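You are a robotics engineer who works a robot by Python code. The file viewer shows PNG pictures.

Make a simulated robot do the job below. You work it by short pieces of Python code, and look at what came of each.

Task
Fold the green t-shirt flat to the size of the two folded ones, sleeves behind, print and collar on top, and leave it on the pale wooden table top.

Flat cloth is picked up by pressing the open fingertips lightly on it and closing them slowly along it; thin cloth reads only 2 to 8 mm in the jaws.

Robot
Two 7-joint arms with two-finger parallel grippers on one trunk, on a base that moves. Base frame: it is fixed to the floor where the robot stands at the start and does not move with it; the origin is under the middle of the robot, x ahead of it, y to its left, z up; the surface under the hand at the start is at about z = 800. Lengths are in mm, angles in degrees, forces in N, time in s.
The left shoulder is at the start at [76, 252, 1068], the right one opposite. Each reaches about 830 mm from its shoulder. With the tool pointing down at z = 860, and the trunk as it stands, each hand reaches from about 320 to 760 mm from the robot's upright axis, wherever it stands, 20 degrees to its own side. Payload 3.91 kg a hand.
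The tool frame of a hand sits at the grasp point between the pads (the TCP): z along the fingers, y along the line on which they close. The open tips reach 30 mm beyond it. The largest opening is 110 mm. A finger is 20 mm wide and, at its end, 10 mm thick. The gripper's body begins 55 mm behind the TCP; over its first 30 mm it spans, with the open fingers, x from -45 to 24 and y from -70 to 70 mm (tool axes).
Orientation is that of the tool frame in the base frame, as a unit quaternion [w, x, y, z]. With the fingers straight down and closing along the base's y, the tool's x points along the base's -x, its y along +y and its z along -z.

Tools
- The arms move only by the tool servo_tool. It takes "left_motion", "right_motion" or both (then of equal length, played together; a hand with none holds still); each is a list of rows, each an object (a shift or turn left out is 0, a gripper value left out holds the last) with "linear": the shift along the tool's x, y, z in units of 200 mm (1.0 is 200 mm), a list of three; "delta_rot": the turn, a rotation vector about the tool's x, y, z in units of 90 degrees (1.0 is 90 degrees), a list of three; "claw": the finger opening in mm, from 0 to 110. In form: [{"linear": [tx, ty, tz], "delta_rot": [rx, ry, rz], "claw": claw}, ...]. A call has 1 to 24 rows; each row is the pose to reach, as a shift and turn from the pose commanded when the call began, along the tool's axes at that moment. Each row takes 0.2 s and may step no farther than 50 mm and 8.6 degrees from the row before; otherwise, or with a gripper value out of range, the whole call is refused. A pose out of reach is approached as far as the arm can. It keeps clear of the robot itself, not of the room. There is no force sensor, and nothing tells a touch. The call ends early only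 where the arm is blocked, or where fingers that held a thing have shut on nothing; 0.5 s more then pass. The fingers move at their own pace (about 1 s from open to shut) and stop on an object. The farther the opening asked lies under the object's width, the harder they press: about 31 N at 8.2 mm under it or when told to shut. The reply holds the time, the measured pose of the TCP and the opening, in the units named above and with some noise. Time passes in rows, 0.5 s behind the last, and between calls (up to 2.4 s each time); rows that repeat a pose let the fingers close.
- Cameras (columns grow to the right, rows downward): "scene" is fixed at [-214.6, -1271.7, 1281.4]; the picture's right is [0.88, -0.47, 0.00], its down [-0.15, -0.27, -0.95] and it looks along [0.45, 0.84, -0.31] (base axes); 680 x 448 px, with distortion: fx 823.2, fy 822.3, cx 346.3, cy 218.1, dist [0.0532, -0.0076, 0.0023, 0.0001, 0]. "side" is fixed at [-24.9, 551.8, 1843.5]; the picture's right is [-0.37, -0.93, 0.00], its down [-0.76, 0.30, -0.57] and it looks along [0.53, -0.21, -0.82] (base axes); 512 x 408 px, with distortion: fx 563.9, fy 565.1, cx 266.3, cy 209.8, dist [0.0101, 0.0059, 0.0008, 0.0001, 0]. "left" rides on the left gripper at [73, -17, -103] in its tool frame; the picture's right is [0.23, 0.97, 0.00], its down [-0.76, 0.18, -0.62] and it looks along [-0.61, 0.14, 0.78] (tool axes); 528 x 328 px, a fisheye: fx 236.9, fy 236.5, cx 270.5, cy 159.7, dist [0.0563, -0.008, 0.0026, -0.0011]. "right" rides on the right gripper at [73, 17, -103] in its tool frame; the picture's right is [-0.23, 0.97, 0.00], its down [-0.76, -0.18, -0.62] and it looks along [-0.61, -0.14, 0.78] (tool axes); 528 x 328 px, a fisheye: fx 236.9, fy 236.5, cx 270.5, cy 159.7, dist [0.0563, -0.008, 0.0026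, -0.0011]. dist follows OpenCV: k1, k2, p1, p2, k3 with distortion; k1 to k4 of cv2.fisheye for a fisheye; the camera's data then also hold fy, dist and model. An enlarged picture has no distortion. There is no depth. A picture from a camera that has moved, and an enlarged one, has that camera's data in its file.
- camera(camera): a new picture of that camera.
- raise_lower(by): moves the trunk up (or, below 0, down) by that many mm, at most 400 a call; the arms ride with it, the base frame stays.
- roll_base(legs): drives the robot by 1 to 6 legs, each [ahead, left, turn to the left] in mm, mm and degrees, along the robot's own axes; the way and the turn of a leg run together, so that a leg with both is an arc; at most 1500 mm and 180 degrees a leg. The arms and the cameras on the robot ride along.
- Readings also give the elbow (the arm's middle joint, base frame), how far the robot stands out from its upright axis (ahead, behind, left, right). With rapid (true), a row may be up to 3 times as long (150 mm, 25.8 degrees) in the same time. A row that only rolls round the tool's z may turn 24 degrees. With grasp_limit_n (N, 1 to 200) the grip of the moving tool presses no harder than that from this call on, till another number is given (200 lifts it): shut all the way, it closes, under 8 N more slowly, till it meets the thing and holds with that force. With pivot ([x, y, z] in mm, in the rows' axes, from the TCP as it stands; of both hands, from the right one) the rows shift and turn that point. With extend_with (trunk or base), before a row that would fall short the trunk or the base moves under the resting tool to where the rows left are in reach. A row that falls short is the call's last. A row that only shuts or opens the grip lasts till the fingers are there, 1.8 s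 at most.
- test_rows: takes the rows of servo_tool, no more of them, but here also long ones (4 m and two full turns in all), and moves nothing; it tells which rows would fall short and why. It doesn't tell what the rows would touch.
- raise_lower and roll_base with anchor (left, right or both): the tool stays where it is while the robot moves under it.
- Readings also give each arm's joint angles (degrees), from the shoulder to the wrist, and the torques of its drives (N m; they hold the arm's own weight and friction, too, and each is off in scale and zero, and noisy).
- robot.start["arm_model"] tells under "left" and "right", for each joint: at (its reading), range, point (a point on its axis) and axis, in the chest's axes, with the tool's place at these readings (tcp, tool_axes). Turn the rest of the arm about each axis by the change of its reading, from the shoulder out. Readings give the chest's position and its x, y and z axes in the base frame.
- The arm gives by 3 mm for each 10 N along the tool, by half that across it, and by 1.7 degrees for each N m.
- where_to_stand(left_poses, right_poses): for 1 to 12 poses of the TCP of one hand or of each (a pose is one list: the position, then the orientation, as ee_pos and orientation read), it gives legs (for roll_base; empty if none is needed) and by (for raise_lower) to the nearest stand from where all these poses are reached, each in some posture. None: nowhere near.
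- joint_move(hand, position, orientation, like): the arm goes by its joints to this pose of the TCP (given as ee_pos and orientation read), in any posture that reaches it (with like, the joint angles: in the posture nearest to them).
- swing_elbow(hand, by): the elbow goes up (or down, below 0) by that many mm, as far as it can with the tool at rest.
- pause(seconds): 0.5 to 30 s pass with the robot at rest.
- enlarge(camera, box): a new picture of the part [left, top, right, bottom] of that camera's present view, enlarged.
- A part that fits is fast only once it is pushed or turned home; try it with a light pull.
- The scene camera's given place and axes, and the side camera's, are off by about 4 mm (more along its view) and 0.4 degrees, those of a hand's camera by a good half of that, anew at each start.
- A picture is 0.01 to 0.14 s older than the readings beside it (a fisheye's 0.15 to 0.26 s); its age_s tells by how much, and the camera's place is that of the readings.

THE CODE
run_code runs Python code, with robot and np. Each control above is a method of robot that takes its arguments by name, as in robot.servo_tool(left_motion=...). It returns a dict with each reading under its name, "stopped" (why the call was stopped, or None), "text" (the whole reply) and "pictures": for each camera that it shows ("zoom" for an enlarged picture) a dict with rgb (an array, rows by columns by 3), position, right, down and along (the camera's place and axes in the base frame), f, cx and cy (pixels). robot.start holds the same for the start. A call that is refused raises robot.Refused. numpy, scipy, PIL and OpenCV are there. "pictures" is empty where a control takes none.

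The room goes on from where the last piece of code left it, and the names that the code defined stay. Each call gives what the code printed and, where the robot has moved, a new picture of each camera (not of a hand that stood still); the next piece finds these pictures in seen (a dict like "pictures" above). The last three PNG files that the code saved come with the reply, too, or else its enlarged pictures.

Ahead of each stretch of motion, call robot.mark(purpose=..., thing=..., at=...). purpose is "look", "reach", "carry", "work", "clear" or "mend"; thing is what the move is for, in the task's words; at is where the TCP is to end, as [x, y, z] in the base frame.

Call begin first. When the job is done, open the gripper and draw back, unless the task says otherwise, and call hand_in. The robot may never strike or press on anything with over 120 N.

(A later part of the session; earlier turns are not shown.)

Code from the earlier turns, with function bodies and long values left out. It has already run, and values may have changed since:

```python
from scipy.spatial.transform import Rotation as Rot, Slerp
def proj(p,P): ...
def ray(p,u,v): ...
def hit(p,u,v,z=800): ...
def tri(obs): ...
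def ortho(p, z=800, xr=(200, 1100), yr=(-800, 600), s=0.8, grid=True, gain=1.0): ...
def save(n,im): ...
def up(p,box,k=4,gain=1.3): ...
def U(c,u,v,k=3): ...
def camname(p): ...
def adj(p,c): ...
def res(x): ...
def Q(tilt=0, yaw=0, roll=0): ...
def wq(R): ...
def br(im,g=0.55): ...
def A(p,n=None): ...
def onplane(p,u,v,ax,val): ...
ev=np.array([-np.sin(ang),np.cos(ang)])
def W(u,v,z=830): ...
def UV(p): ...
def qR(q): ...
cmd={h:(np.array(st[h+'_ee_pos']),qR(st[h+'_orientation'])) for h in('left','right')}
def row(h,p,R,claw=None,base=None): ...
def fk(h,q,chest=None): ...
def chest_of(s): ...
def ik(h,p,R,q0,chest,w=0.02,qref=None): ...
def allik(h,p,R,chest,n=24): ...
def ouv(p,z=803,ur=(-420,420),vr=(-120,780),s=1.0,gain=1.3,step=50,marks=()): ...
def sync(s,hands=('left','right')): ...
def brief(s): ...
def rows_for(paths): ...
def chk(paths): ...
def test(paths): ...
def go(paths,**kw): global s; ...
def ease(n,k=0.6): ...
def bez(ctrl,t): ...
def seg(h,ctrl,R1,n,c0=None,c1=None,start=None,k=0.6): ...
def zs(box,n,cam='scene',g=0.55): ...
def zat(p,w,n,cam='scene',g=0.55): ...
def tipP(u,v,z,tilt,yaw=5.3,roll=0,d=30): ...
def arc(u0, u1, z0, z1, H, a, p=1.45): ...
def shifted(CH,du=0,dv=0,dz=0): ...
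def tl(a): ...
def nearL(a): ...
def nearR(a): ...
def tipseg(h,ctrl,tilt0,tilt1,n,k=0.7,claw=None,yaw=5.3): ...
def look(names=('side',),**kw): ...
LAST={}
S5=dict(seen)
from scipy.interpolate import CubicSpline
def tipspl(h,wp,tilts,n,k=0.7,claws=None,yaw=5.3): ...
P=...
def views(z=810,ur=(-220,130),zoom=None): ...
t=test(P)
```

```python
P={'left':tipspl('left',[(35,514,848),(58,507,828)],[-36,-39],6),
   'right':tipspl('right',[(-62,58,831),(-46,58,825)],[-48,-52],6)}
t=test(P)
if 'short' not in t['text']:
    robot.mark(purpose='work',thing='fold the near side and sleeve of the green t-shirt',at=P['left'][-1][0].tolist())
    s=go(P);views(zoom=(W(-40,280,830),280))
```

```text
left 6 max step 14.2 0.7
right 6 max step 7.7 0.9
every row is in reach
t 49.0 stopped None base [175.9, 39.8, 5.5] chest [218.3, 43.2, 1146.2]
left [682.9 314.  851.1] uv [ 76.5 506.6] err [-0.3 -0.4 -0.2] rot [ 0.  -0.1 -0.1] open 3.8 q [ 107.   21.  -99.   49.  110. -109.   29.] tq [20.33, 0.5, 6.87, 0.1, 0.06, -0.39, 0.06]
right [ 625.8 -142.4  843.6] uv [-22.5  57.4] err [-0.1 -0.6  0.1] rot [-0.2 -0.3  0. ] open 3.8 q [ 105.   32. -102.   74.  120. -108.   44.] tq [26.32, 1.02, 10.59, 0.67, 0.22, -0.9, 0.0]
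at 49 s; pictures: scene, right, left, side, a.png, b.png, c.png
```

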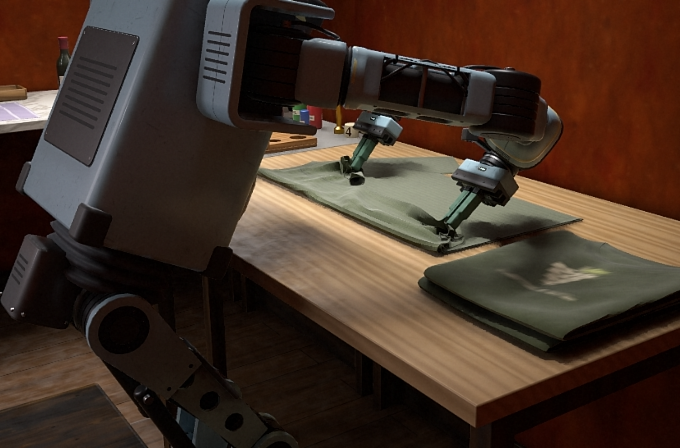

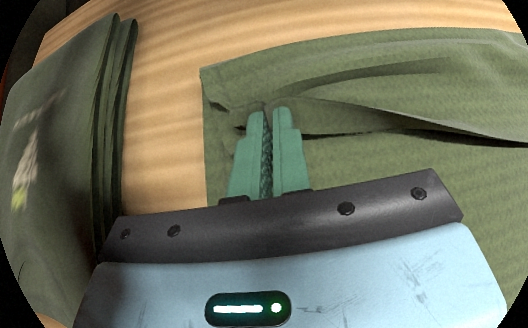

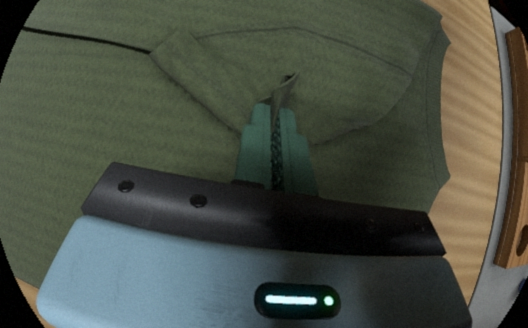

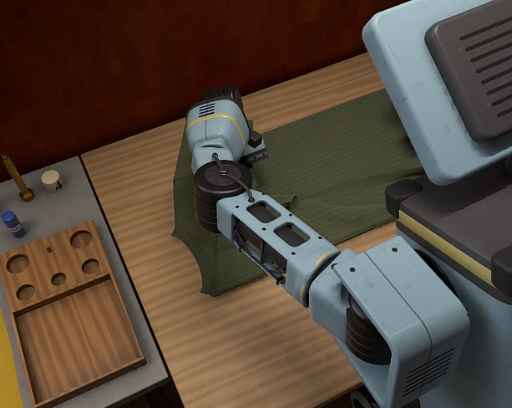

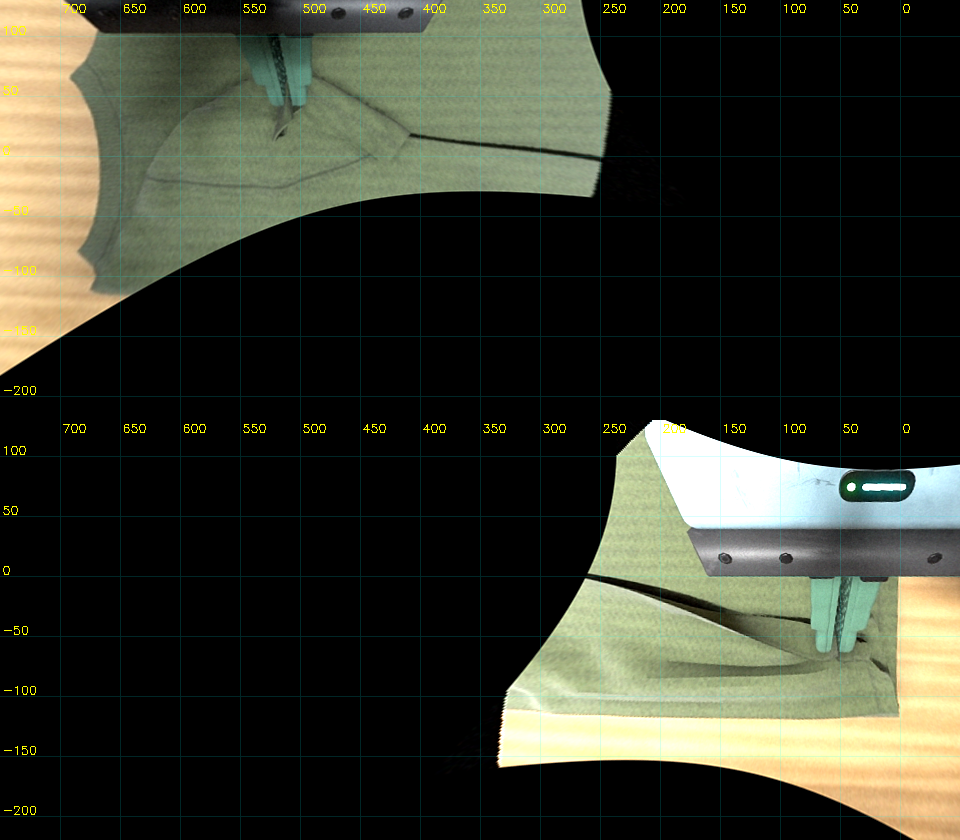

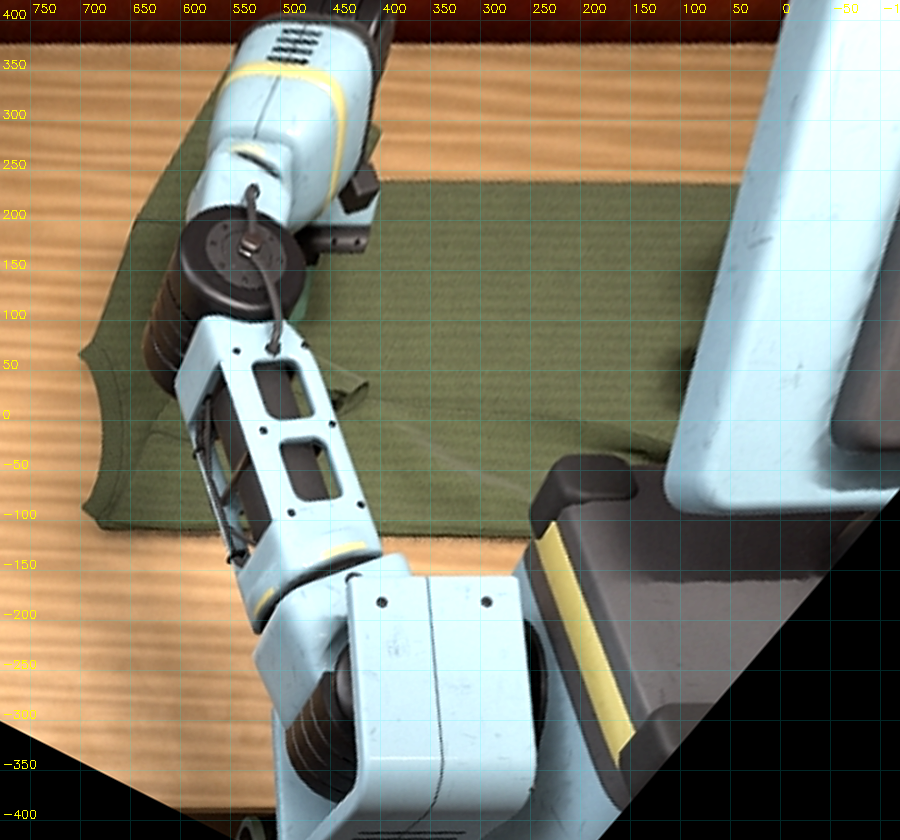

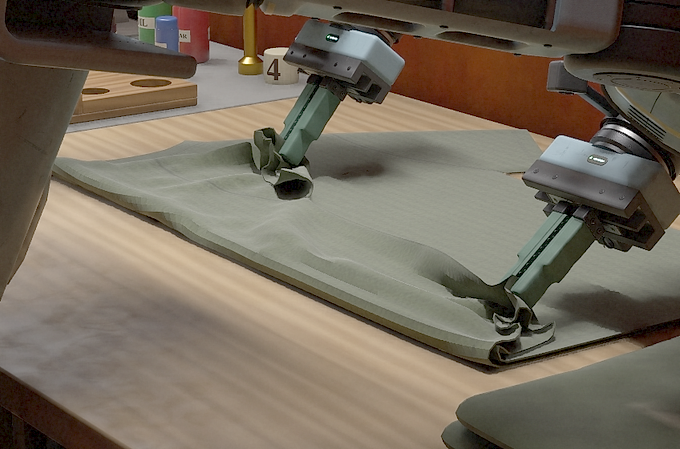

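```python
P={'left':tipspl('left',[(-45,512,925),(-140,514,958),(-228,514,904)],[-39,-30,-30,-36],12),
   'right':tipspl('right',[(-105,57,860),(-152,56,868),(-198,56,839)],[-52,-40,-33,-33],12)}
t=test(P)
robot.mark(purpose='mend',thing='near fold of the green t-shirt',at=P['left'][-1][0].tolist())
if 'short' not in t['text']:
    s=go(P)
    P={'left':tipspl('left',[(-182,512,932),(-128,510,934),(-72,508,884),(-22,507,832)],[-36,-36,-38,-45,-50],14),
       'right':tipspl('right',[(-172,57,852),(-146,58,853),(-127,58,840),(-112,58,825)],[-33,-40,-48,-54,-56],14)}
    t=test(P)
    if 'short' not in t['text']:
        robot.mark(purpose='work',thing='fold the near side and sleeve of the green t-shirt',at=P['left'][-1][0].tolist())
        s=go(P);views(zoom=(W(-80,280,830),300))
```

```text
left 12 max step 41.3 2.6
right 12 max step 21.0 3.5
every row is in reach
t 52.0 stopped None base [175.9, 39.8, 5.5] chest [218.9, 43.5, 1143.8]
left [396.3 294.5 928.6] uv [-210.7  513.7] err [-0.3 -0.4  0.3] rot [-0.   0.  -0.2] open 3.8 q [114.  59. -98. 135. 116. -93.  75.] tq [11.18, 0.45, 7.66, 0.63, 0.41, -0.26, -0.01]
right [ 467.5 -158.6  863.9] uv [-181.6   55.9] err [ 0.1 -0.1 -0.3] rot [-0.1 -0.1 -0.1] open 3.8 q [ 109.   55. -104.  128.  106.  -87.   72.] tq [17.45, 0.37, 9.49, 1.83, 0.28, -0.55, 0.02]
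left 14 max step 30.6 2.7
right 14 max step 11.1 3.1
every row is in reach
t 55.7 stopped None base [175.9, 39.8, 5.5] chest [218.4, 43.7, 1146.0]
left [607.3 307.2 850.8] uv [  0.6 506.8] err [-0.3 -0.2 -0.5] rot [-0.2  0.1  0.1] open 3.8 q [ 107.   29. -104.   67.  121. -109.   39.] tq [19.11, 0.33, 7.3, -0.01, 0.32, -0.5, 0.08]
right [ 561.4 -147.6  841.1] uv [-87.1  58.2] err [ 0.   0.2 -0.7] rot [-0.2  0.3  0.2] open 3.8 q [ 104.   38. -104.   88.  123. -104.   50.] tq [23.72, 1.45, 11.12, 1.16, 0.26, -0.85, 0.02]
at 56 s; pictures: scene, right, left, side, a.png, b.png, c.png
```

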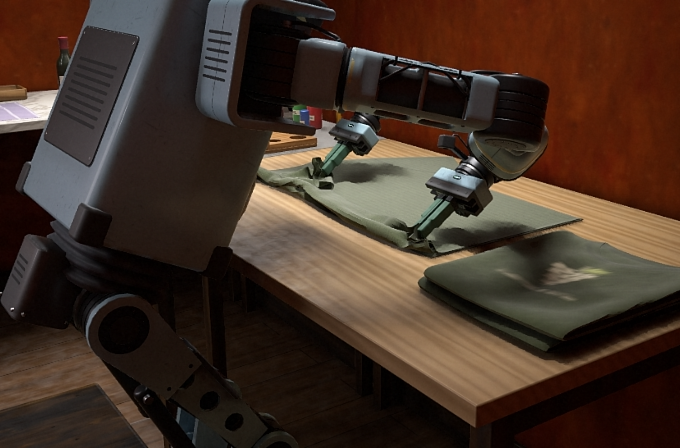

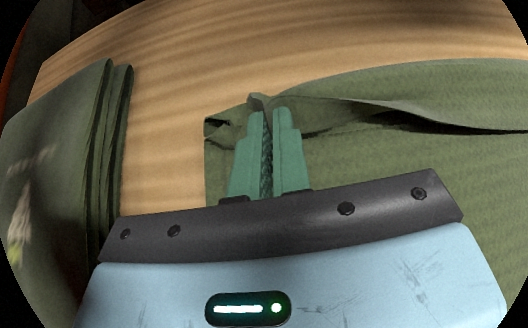

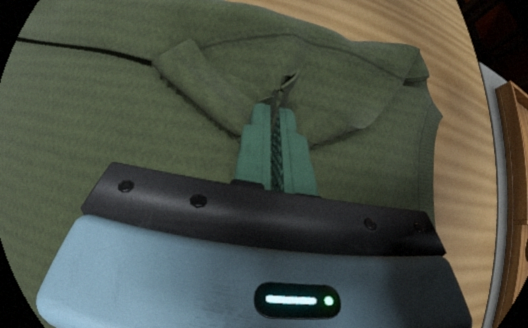

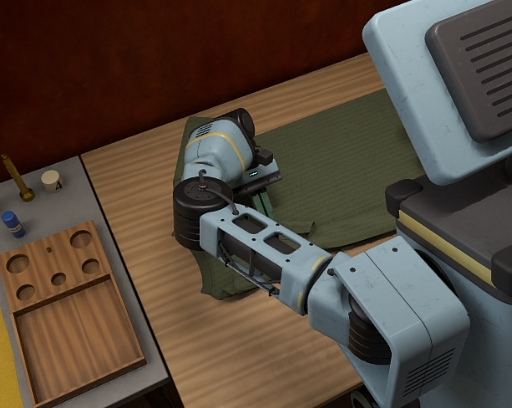

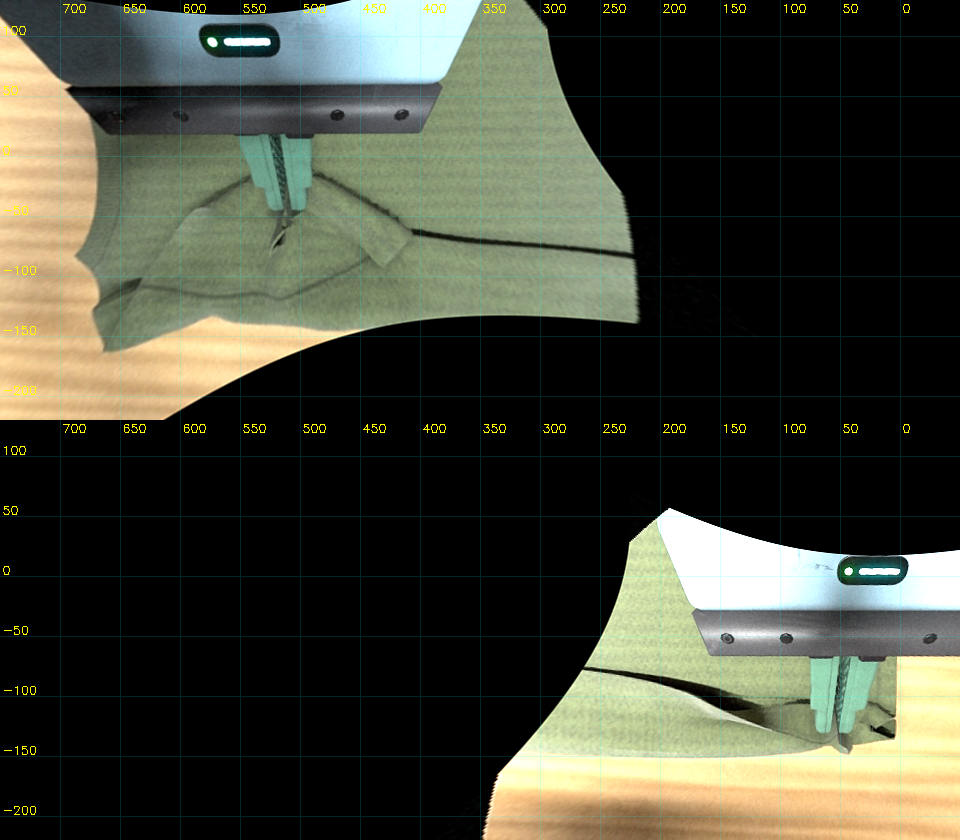

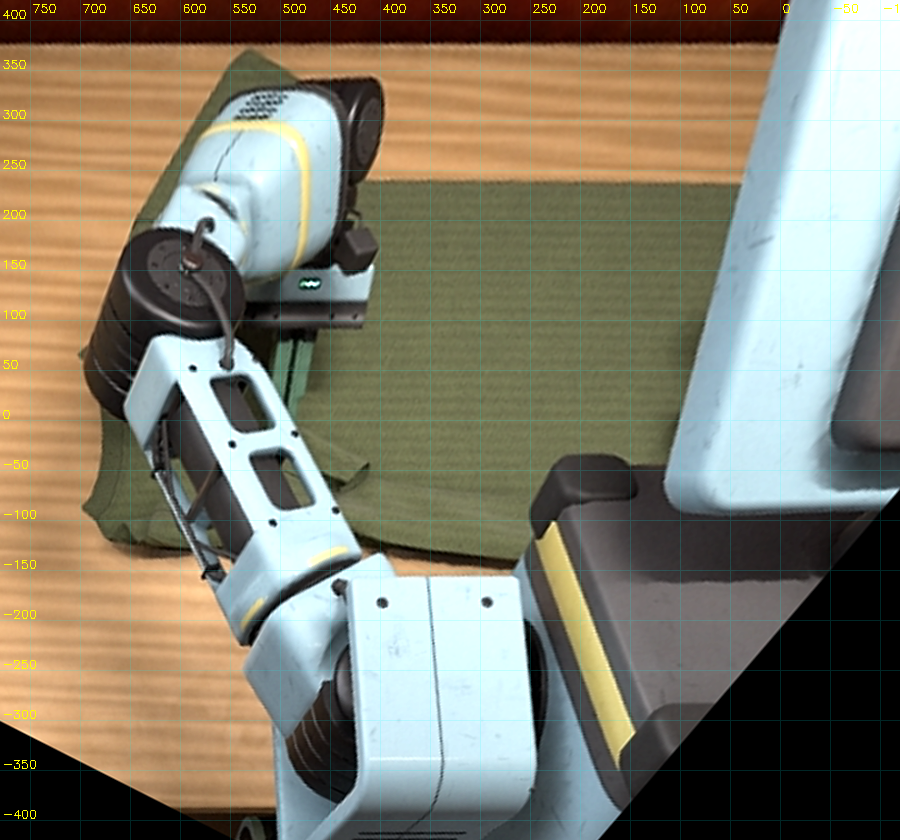

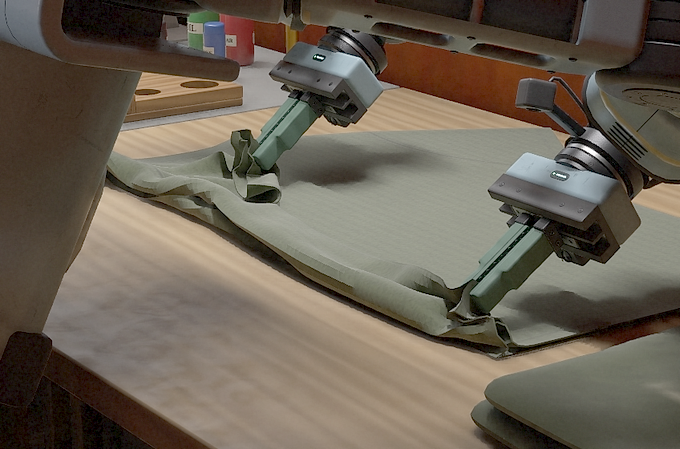

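```python
brief(s)
zat(W(-120,560,820),120,'a.png');zat(W(-120,70,820),120,'b.png')
z=robot.enlarge(camera='left',box=[100,0,480,200])['pictures']['zoom'];save('c.png',br(z['rgb'],0.6))
```

```text
t 55.7 stopped None base [175.9, 39.8, 5.5] chest [218.4, 43.7, 1146.0]
left [607.3 307.2 850.8] uv [  0.6 506.8] err [-0.3 -0.2 -0.5] rot [-0.2  0.1  0.1] open 3.8 q [ 107.   29. -104.   67.  121. -109.   39.] tq [19.11, 0.33, 7.3, -0.01, 0.32, -0.5, 0.08]
right [ 561.4 -147.6  841.1] uv [-87.1  58.2] err [ 0.   0.2 -0.7] rot [-0.2  0.3  0.2] open 3.8 q [ 104.   38. -104.   88.  123. -104.   50.] tq [23.72, 1.45, 11.12, 1.16, 0.26, -0.85, 0.02]
at 56 s; pictures: a.png, b.png, c.png
```

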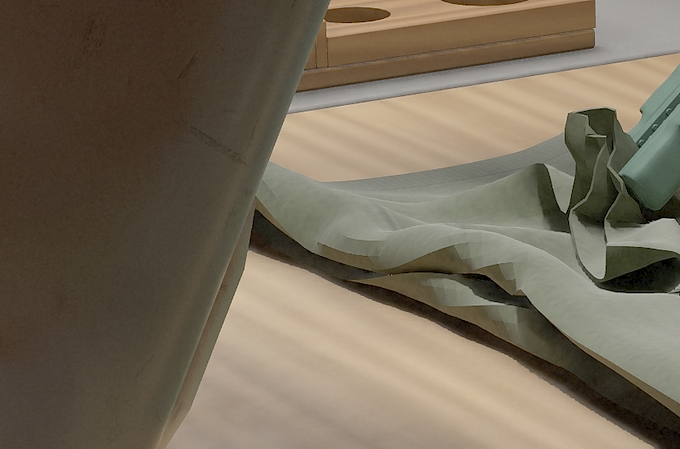

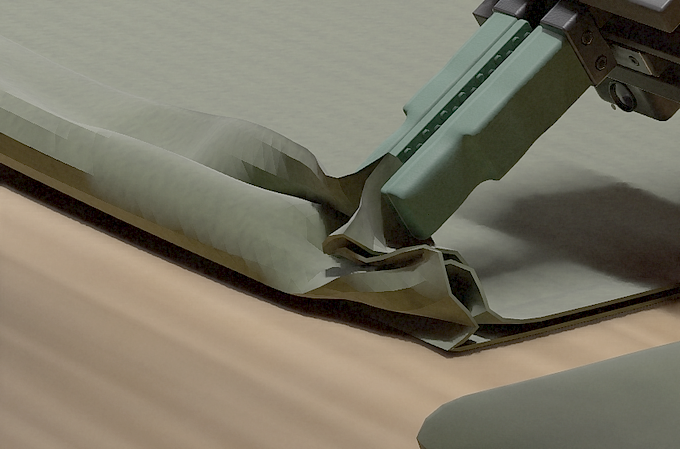

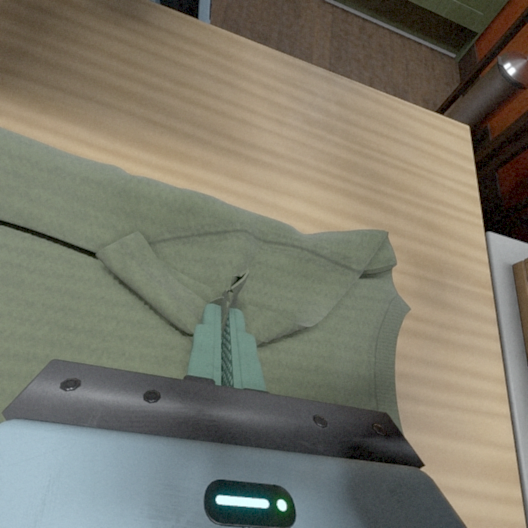

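```python
P={'left':tipspl('left',[(-22,510,876),(2,511,856),(25,511,830)],[-50,-46,-48],10),
   'right':tipspl('right',[(-94,58,848),(-79,58,838),(-65,58,825)],[-56,-54,-56],10)}
t=test(P)
if 'short' not in t['text']:
    robot.mark(purpose='mend',thing='near fold of the green t-shirt',at=P['left'][-1][0].tolist())
    s=go(P);views(zoom=(W(-80,280,830),280))
```

```text
left 10 max step 16.6 1.1
right 10 max step 9.6 0.5
every row is in reach
t 58.4 stopped None base [175.9, 39.8, 5.5] chest [218.4, 43.6, 1145.9]
left [653.3 315.3 849.8] uv [ 47.2 510.6] err [-0.1 -0.4 -0.3] rot [-0.1  0.2  0.2] open 3.8 q [ 108.   21. -107.   50.  120. -112.   29.] tq [19.7, -0.35, 6.42, -1.2, 0.12, -0.72, 0.0]
right [ 608.8 -142.9  841.6] uv [-39.5  58.5] err [ 0.6  0.6 -0.2] rot [ 0.   0.1 -0.1] open 3.8 q [ 107.   32. -108.   75.  126. -107.   43.] tq [25.09, 0.52, 10.31, 0.17, 0.26, -1.07, -0.07]
at 59 s; pictures: scene, right, left, side, a.png, b.png, c.png
```

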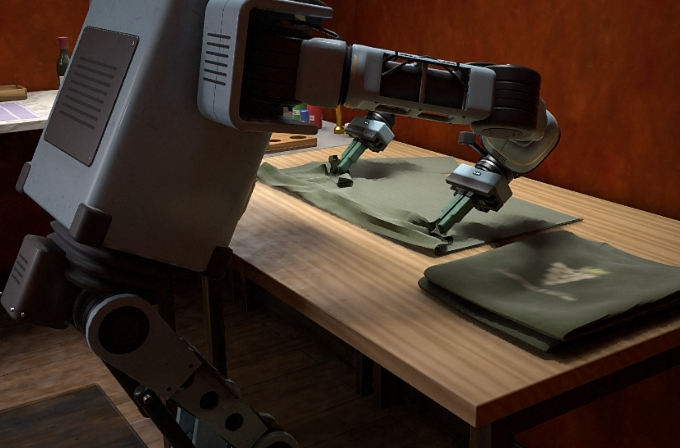

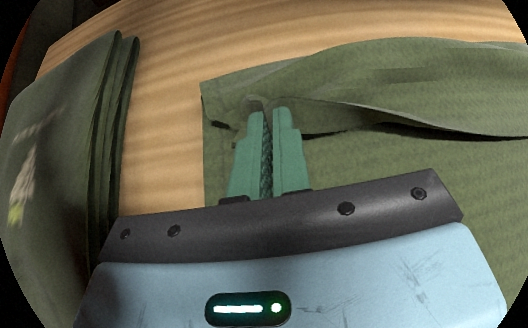

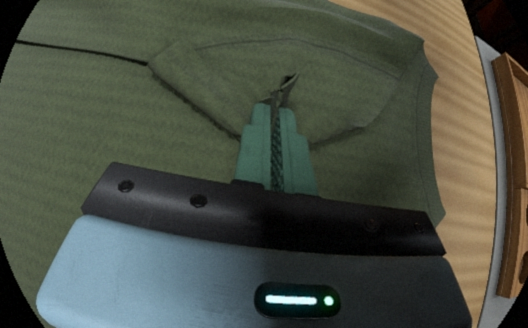

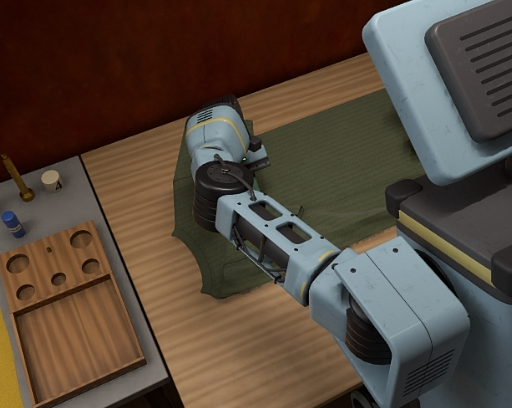

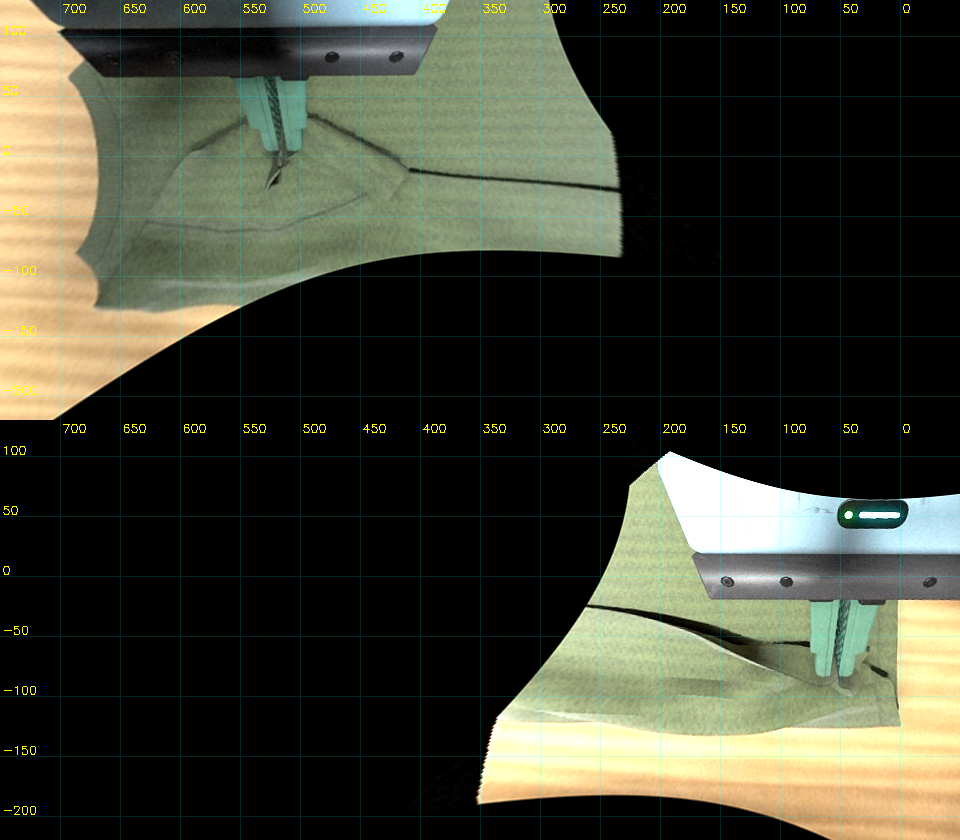

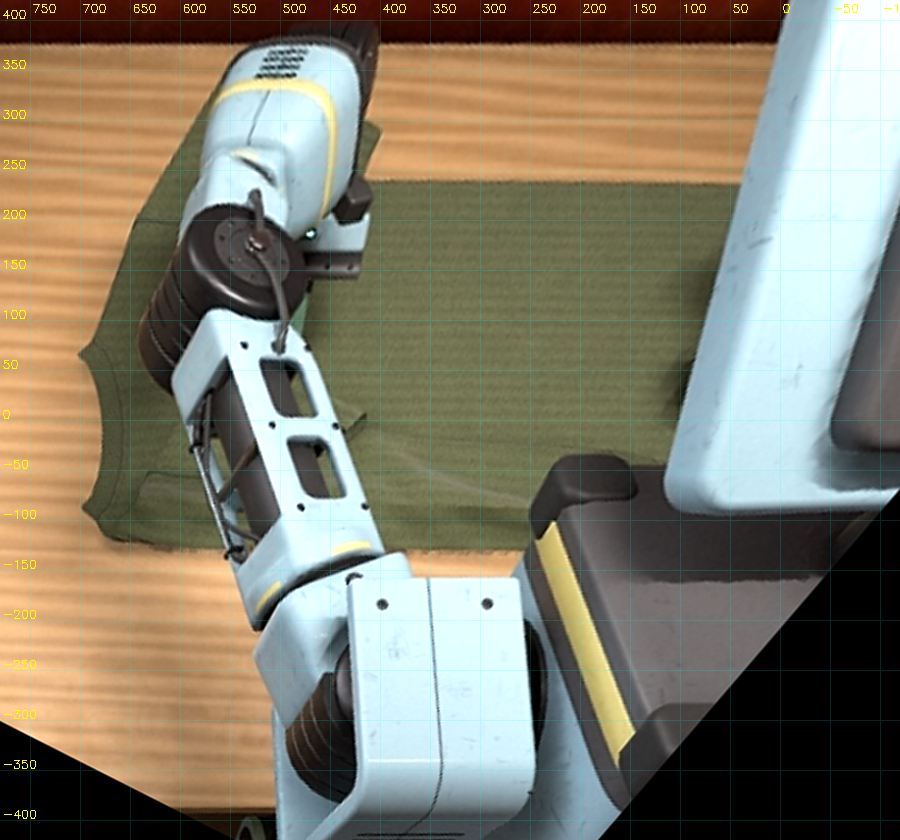

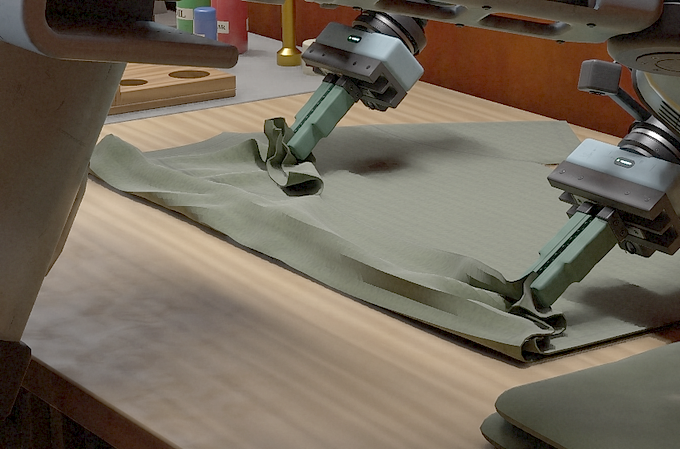

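```python
def tp(u,v,z,t,c): return tipP(u,v,z,t)+(c,)
P={'left':[tp(25,511,830,-48,13),tp(38,511,828,-44,13),tp(55,511,826,-39,13),tp(74,511,826,-33,17),tp(94,511,832,-26,24),tp(116,511,848,-19,34),tp(138,512,870,-12,34),tp(158,513,890,-6,34),tp(170,514,900,-2,34)],
   'right':[tp(-65,58,825,-56,13),tp(-53,58,823,-53,13),tp(-38,58,821,-48,13),tp(-20,58,821,-41,17),tp(2,57,828,-33,24),tp(30,55,845,-25,34),tp(58,52,868,-17,34),tp(82,50,888,-10,34),tp(96,48,898,-6,34)]}
t=test(P)
if 'short' not in t['text']:
    robot.mark(purpose='clear',thing='near side of the green t-shirt',at=P['left'][-1][0].tolist())
    s=go(P);views(ur=(-160,300),zoom=(W(-40,300,815),280))
```

```text
left 9 max step 29.5 7.0
right 9 max step 34.5 8.0
every row is in reach
t 61.2 stopped None base [175.9, 39.8, 5.5] chest [218.7, 43.4, 1145.2]
left [776.1 330.5 930. ] uv [170.8 514.4] err [-0.2  0.4  0. ] rot [-0.3  0.1 -0.1] open 33.6 q [ 123.   28. -105.   65.  102.  -83.   35.] tq [20.06, -0.15, 8.08, -1.32, -0.02, -0.01, 0.03]
right [ 748.4 -140.7  928. ] uv [99.7 47.8] err [ 0.6 -0.2  0.2] rot [0.1 0.1 0.2] open 33.9 q [ 123.   38. -103.   85.  100.  -86.   46.] tq [25.13, -1.18, 12.0, -0.33, 0.04, -0.34, 0.07]
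at 61 s; pictures: scene, right, left, side, a.png, b.png, c.png
```

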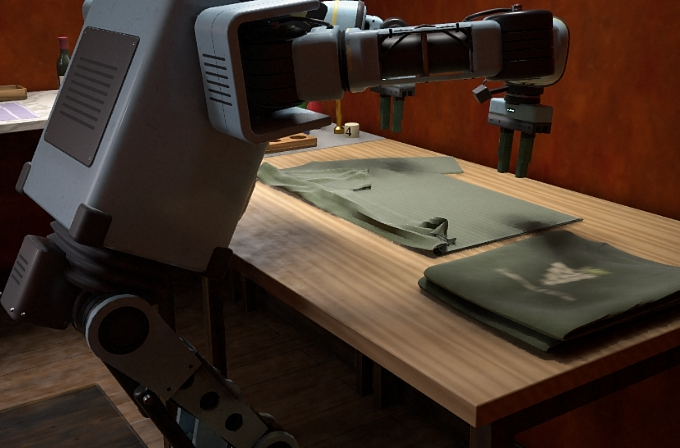

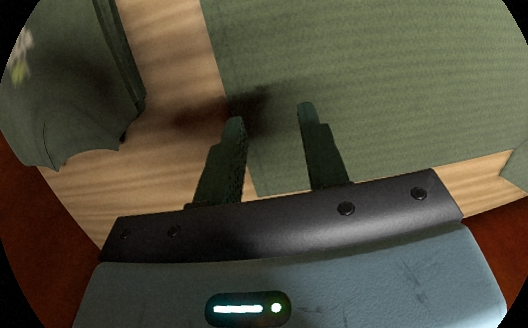

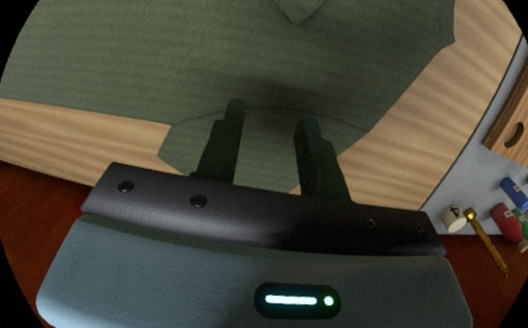

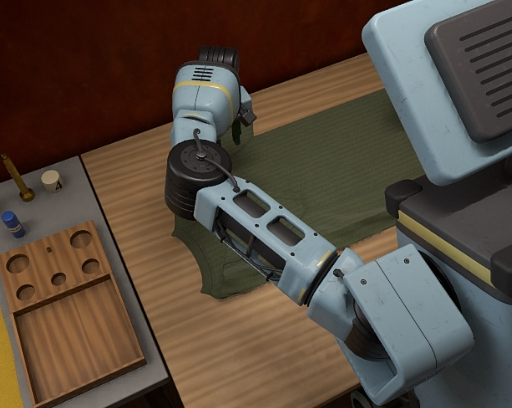

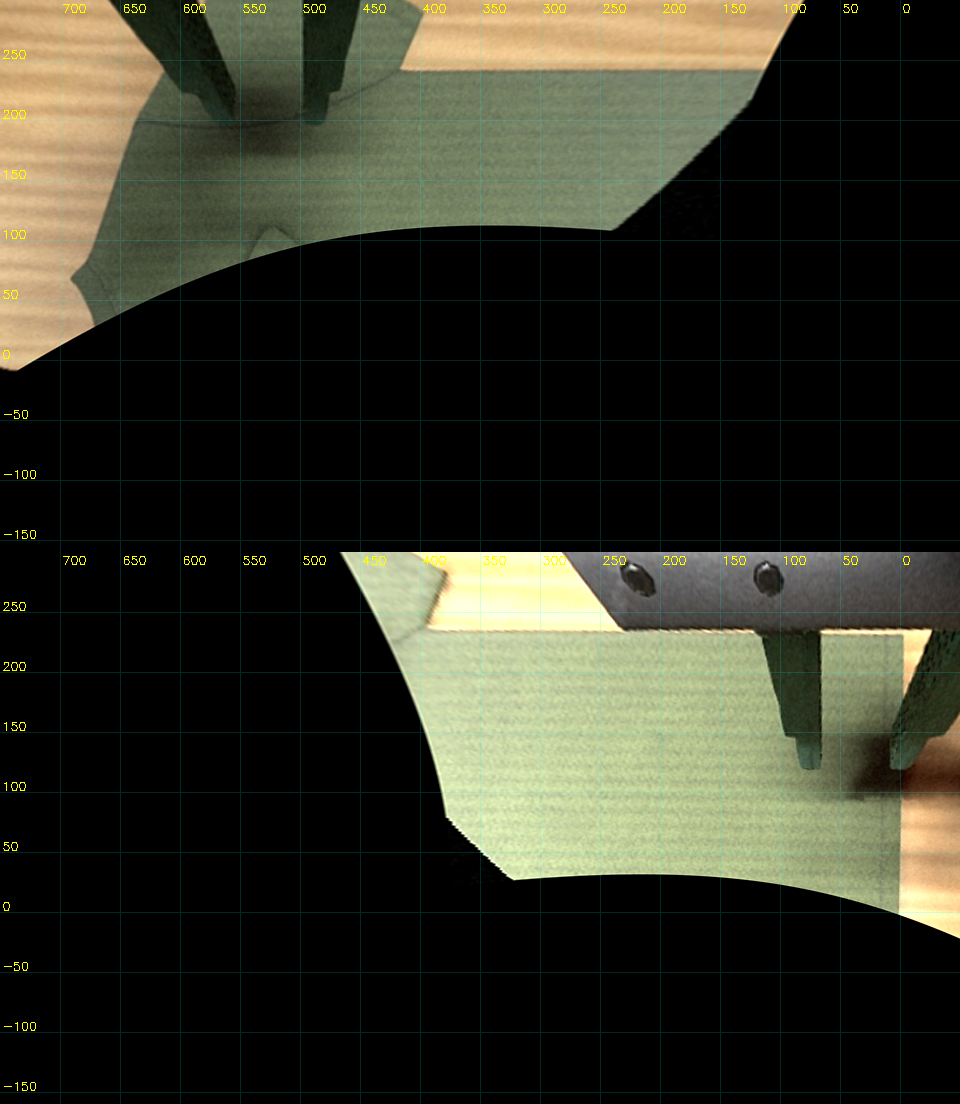

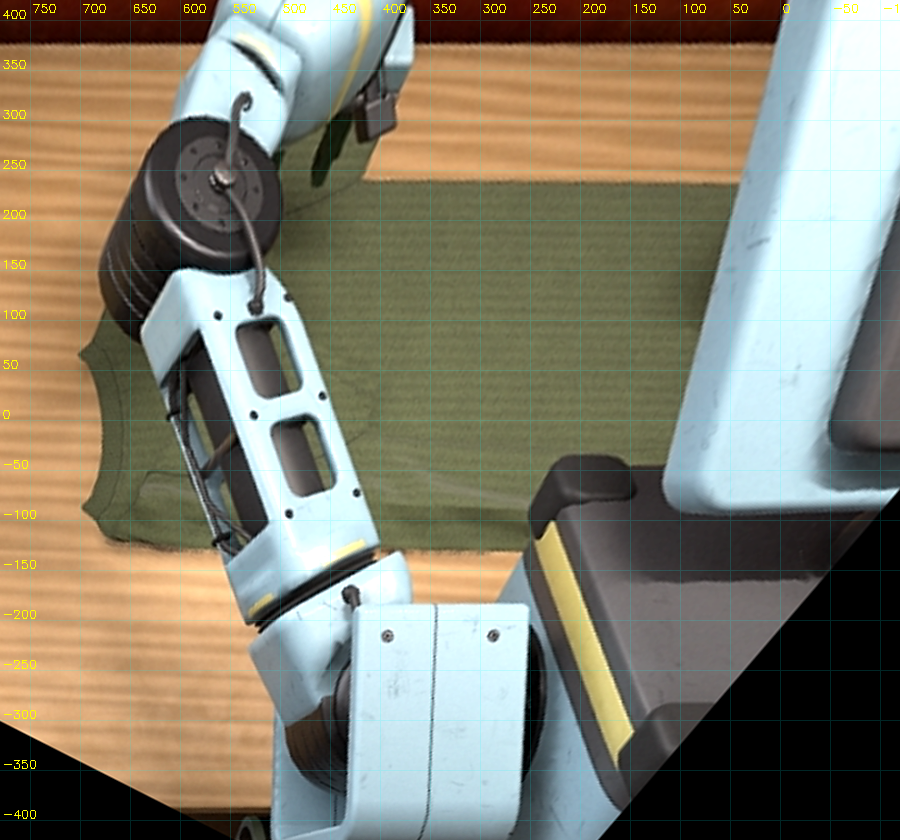

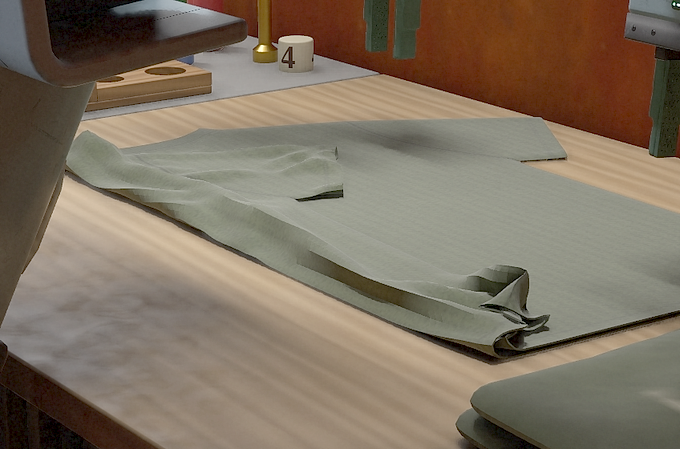

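```python
za=zat(W(-60,70,815),110,'a.png')
zb=robot.enlarge(camera='right',box=[110,0,430,120])['pictures']['zoom'];save('b.png',br(zb['rgb'],0.7))
save('c.png',ouv(zb,z=808,ur=(-200,150),vr=(-50,350),s=2,gain=1.5))
```

```text
at 61 s; pictures: a.png, b.png, c.png
```

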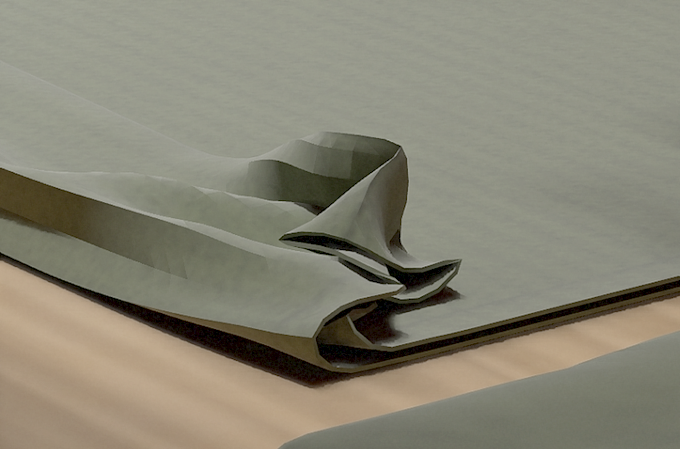

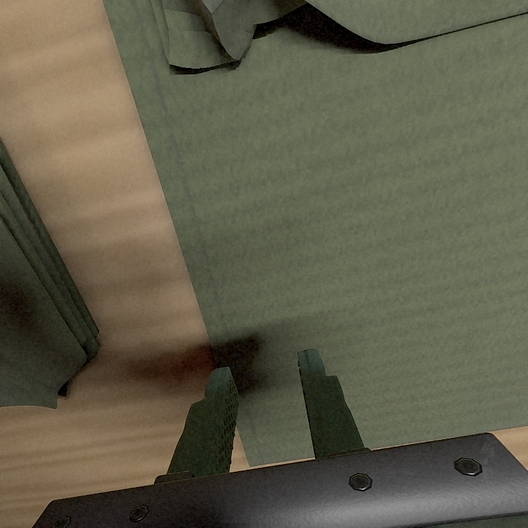

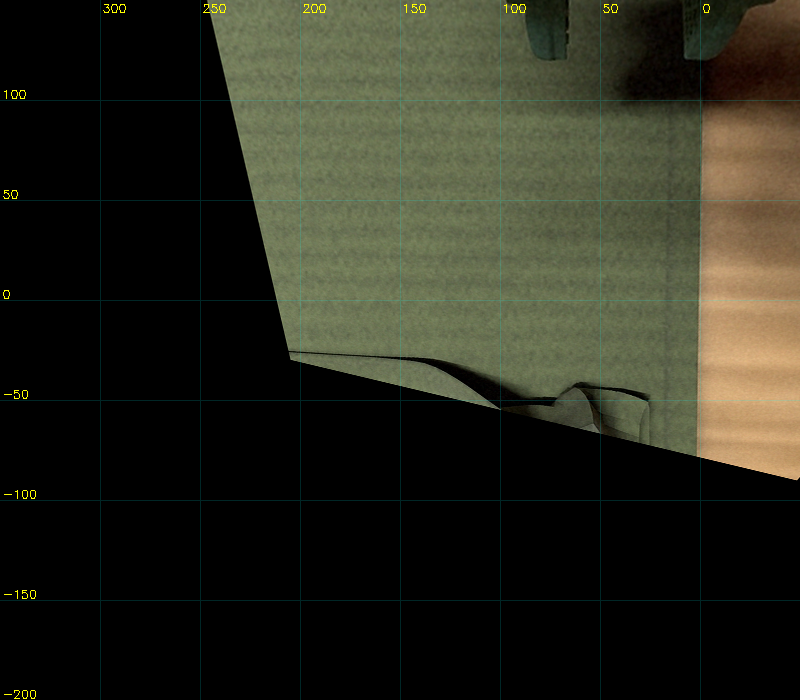

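```python
ZA=A(za,'scene')
for nm,o in {'peak':[(ZA,402,146),(zb,240,60)],'elbow':[(ZA,461,261),(zb,169,66)]}.items():
    X,e=tri(o);print(nm,UV(X).round(),X[2].round(),np.round(e,1))
def onv(p,u,v,vv):
    d=ray(p,u,v);t=(vv-UV(p['position'])[1])/(d[:2]@ev);X=p['position']+t*d;return np.r_[UV(X),X[2]].round()
for nm,px,vs in(('corner tip',(280,238),(35,50)),('loop top',(345,303),(5,)),('loop out',(313,345),(2,)),('hem base',(500,338),(0,)),('ridge',(325,133),(80,100))):
    print(nm,[onv(ZA,*px,v) for v in vs])
```

```text
peak [-36.  66.] 835.0 [3.7 3.7]
elbow [-49.  28.] 814.0 [1.8 1.8]
corner tip [array([-112.,   35.,  832.]), array([-99.,  50., 825.])]
loop top [array([-113.,    5.,  822.])]
loop out [array([-127.,    2.,  813.])]
hem base [array([-61.,   0., 802.])]
ridge [array([-58.,  80., 841.]), array([-42., 100., 832.])]
at 61 s; pictures: none, as the robot has not moved
```

```python
P1=tipspl('right',[(0,52,892),(-72,54,868),(-92,54,826)],[-6,-18,-28],9,k=0.8,claws=[34,12,12])
P2=[tp(-84,54,821,-28,12),tp(-70,53,818,-28,12),tp(-54,51,816,-27,12),tp(-38,48,814,-26,12),tp(-22,44,812.5,-25,12),tp(-6,40,812,-23,12),tp(10,36,812,-20,12),tp(28,35,818,-16,12),tp(50,35,836,-11,22),tp(72,35,854,-6,34),tp(84,35,862,-3,34)]
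P={'right':P1+P2}
t=test(P)
if 'short' not in t['text']:
    robot.mark(purpose='mend',thing='curled hem corner of the green t-shirt',at=P['right'][-1][0].tolist())
    s=go(P);za=zat(W(-50,70,815),130,'a.png')
    zb=robot.enlarge(camera='right',box=[110,0,430,120])['pictures']['zoom'];save('c.png',ouv(zb,z=808,ur=(-150,150),vr=(-50,350),s=2,gain=1.5))
```

```text
right 20 max step 38.4 5.0
every row is in reach
t 65.5 stopped None base [175.9, 39.8, 5.5] chest [218.7, 43.4, 1144.4]
left [776.4 330.1 929.7] uv [171.1 514. ] err [ 0.1 -0.  -0.3] rot [-0.3  0.1 -0.1] open 33.6 q [ 123.   28. -105.   65.  102.  -83.   35.] tq [19.94, -0.76, 8.21, -1.51, -0.06, -0.02, 0.04]
right [ 735.7 -154.9  892.5] uv [85.8 34.8] err [ 0.2 -0.2  0.5] rot [ 0.  -0.   0.1] open 33.9 q [ 120.   42. -104.   91.   95.  -80.   48.] tq [24.52, -0.86, 12.11, -0.24, 0.04, -0.27, 0.0]
at 66 s; pictures: scene, right, side, a.png, c.png
```

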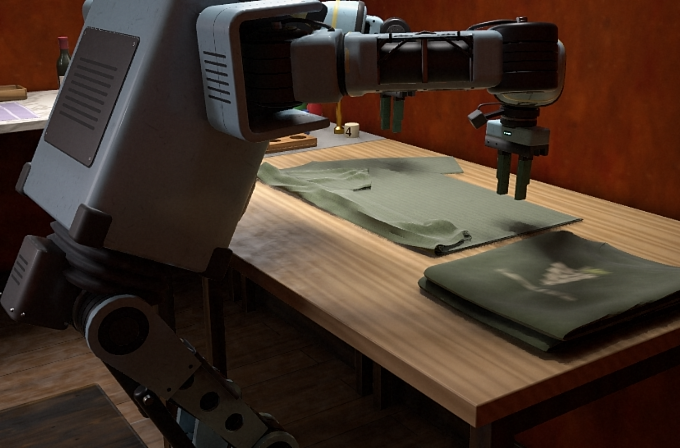

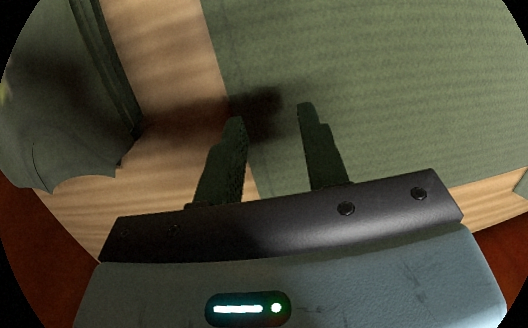

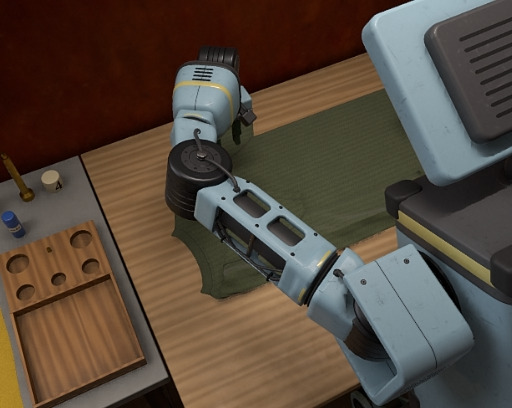

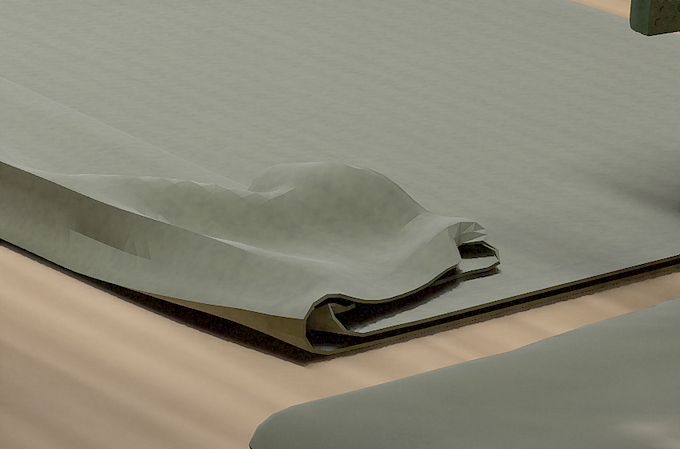

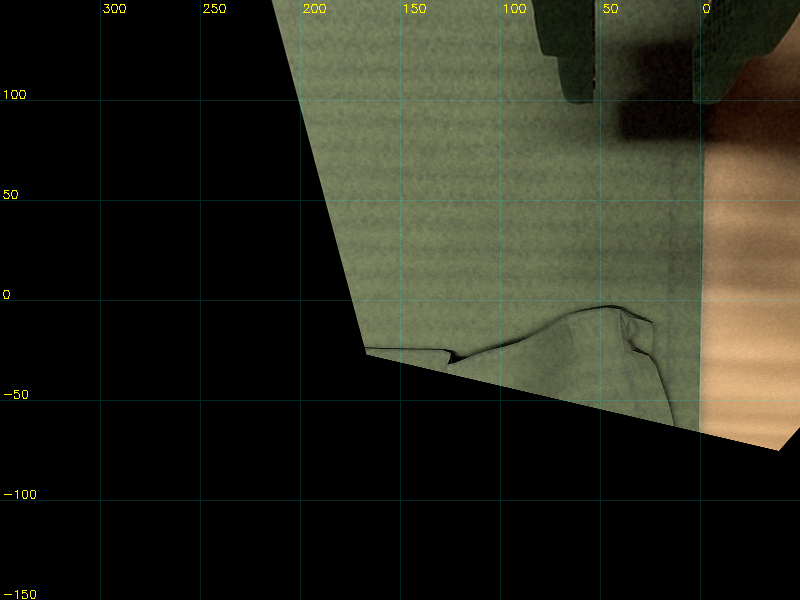

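```python
def tipnow(h):
    p0,Rc=cmd[h];t0=p0+Rc.apply([0,0,30]);return np.r_[UV(t0),t0[2]]
def Qf(yaw=0,tu=0,tv=0):
    # hand yawed by yaw (from the shirt's axes), then fingers leaned toward +u by tu and toward +v by tv
    return Rot.from_euler('z',5.3,degrees=True)*Rot.from_euler('x',tv,degrees=True)*Rot.from_euler('y',-tu,degrees=True)*Rot.from_euler('z',yaw,degrees=True)*Rot.from_quat([0,1,0,0])
def tq(u,v,z,R,c=None): return (W(u,v,z)-R.apply([0,0,30]),R,c)
def spl(h,wp,Rs,n,k=0.6,claws=None):
    C=np.array([tipnow(h)]+[np.array(c,float) for c in wp]);cs=CubicSpline(np.linspace(0,1,len(C)),C,bc_type='natural')
    RR=[cmd[h][1]]+list(Rs);sl=Slerp(np.linspace(0,1,len(RR)),Rot.concatenate(RR))
    return [tq(*cs(a),sl(min(a,1)),None if claws is None else float(np.interp(a,np.linspace(0,1,len(claws)),claws))) for a in ease(n,k)]
P={'left':spl('left',[(275,519,878),(335,522,824)],[Qf(0,31)],14,k=0.45,claws=[32,32]),
   'right':spl('right',[(170,27,858),(214,22,819)],[Qf(90,0)],14,k=0.45,claws=[32,32])}
t=test(P)
if 'short' not in t['text']:
    robot.mark(purpose='reach',thing='far sleeve and hem corner of the green t-shirt',at=P['left'][-1][0].tolist())
    s=go(P)
    p={n:robot.camera(camera=n)['pictures'][n] for n in('left','right')}
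    save('a.png',np.hstack([ouv(p['left'],z=803,ur=(200,420),vr=(400,650),s=2.2,gain=2,step=20),ouv(p['right'],z=803,ur=(100,320),vr=(-60,160),s=2.2,gain=2,step=20)]))
    zat(W(335,522,815),90,'b.png');zat(W(214,22,815),100,'c.png')
```

```text
left 14 max step 16.1 2.9
right 14 max step 13.9 7.8
every row is in reach
t 68.8 stopped None base [175.9, 39.8, 5.5] chest [218.7, 43.3, 1144.9]
left [923.5 351.2 849.5] uv [319.5 521.4] err [ 0.  -0.6 -0.2] rot [-0.1  0.3  0. ] open 33.6 q [ 110.   15. -105.   35.   86.  -46.   26.] tq [22.64, 0.69, 5.39, -0.91, -0.32, 0.48, 0.12]
right [ 864.9 -156.4  848.7] uv [214.3  21.4] err [ 0.3 -0.6 -0.3] rot [0.2 0.3 0.2] open 30.8 q [ 112.   22. -100.   45.   96.  -78.  -67.] tq [29.91, 0.01, 7.95, -0.76, -0.08, -0.28, 0.0]
at 69 s; pictures: scene, right, left, side, a.png, b.png, c.png
```

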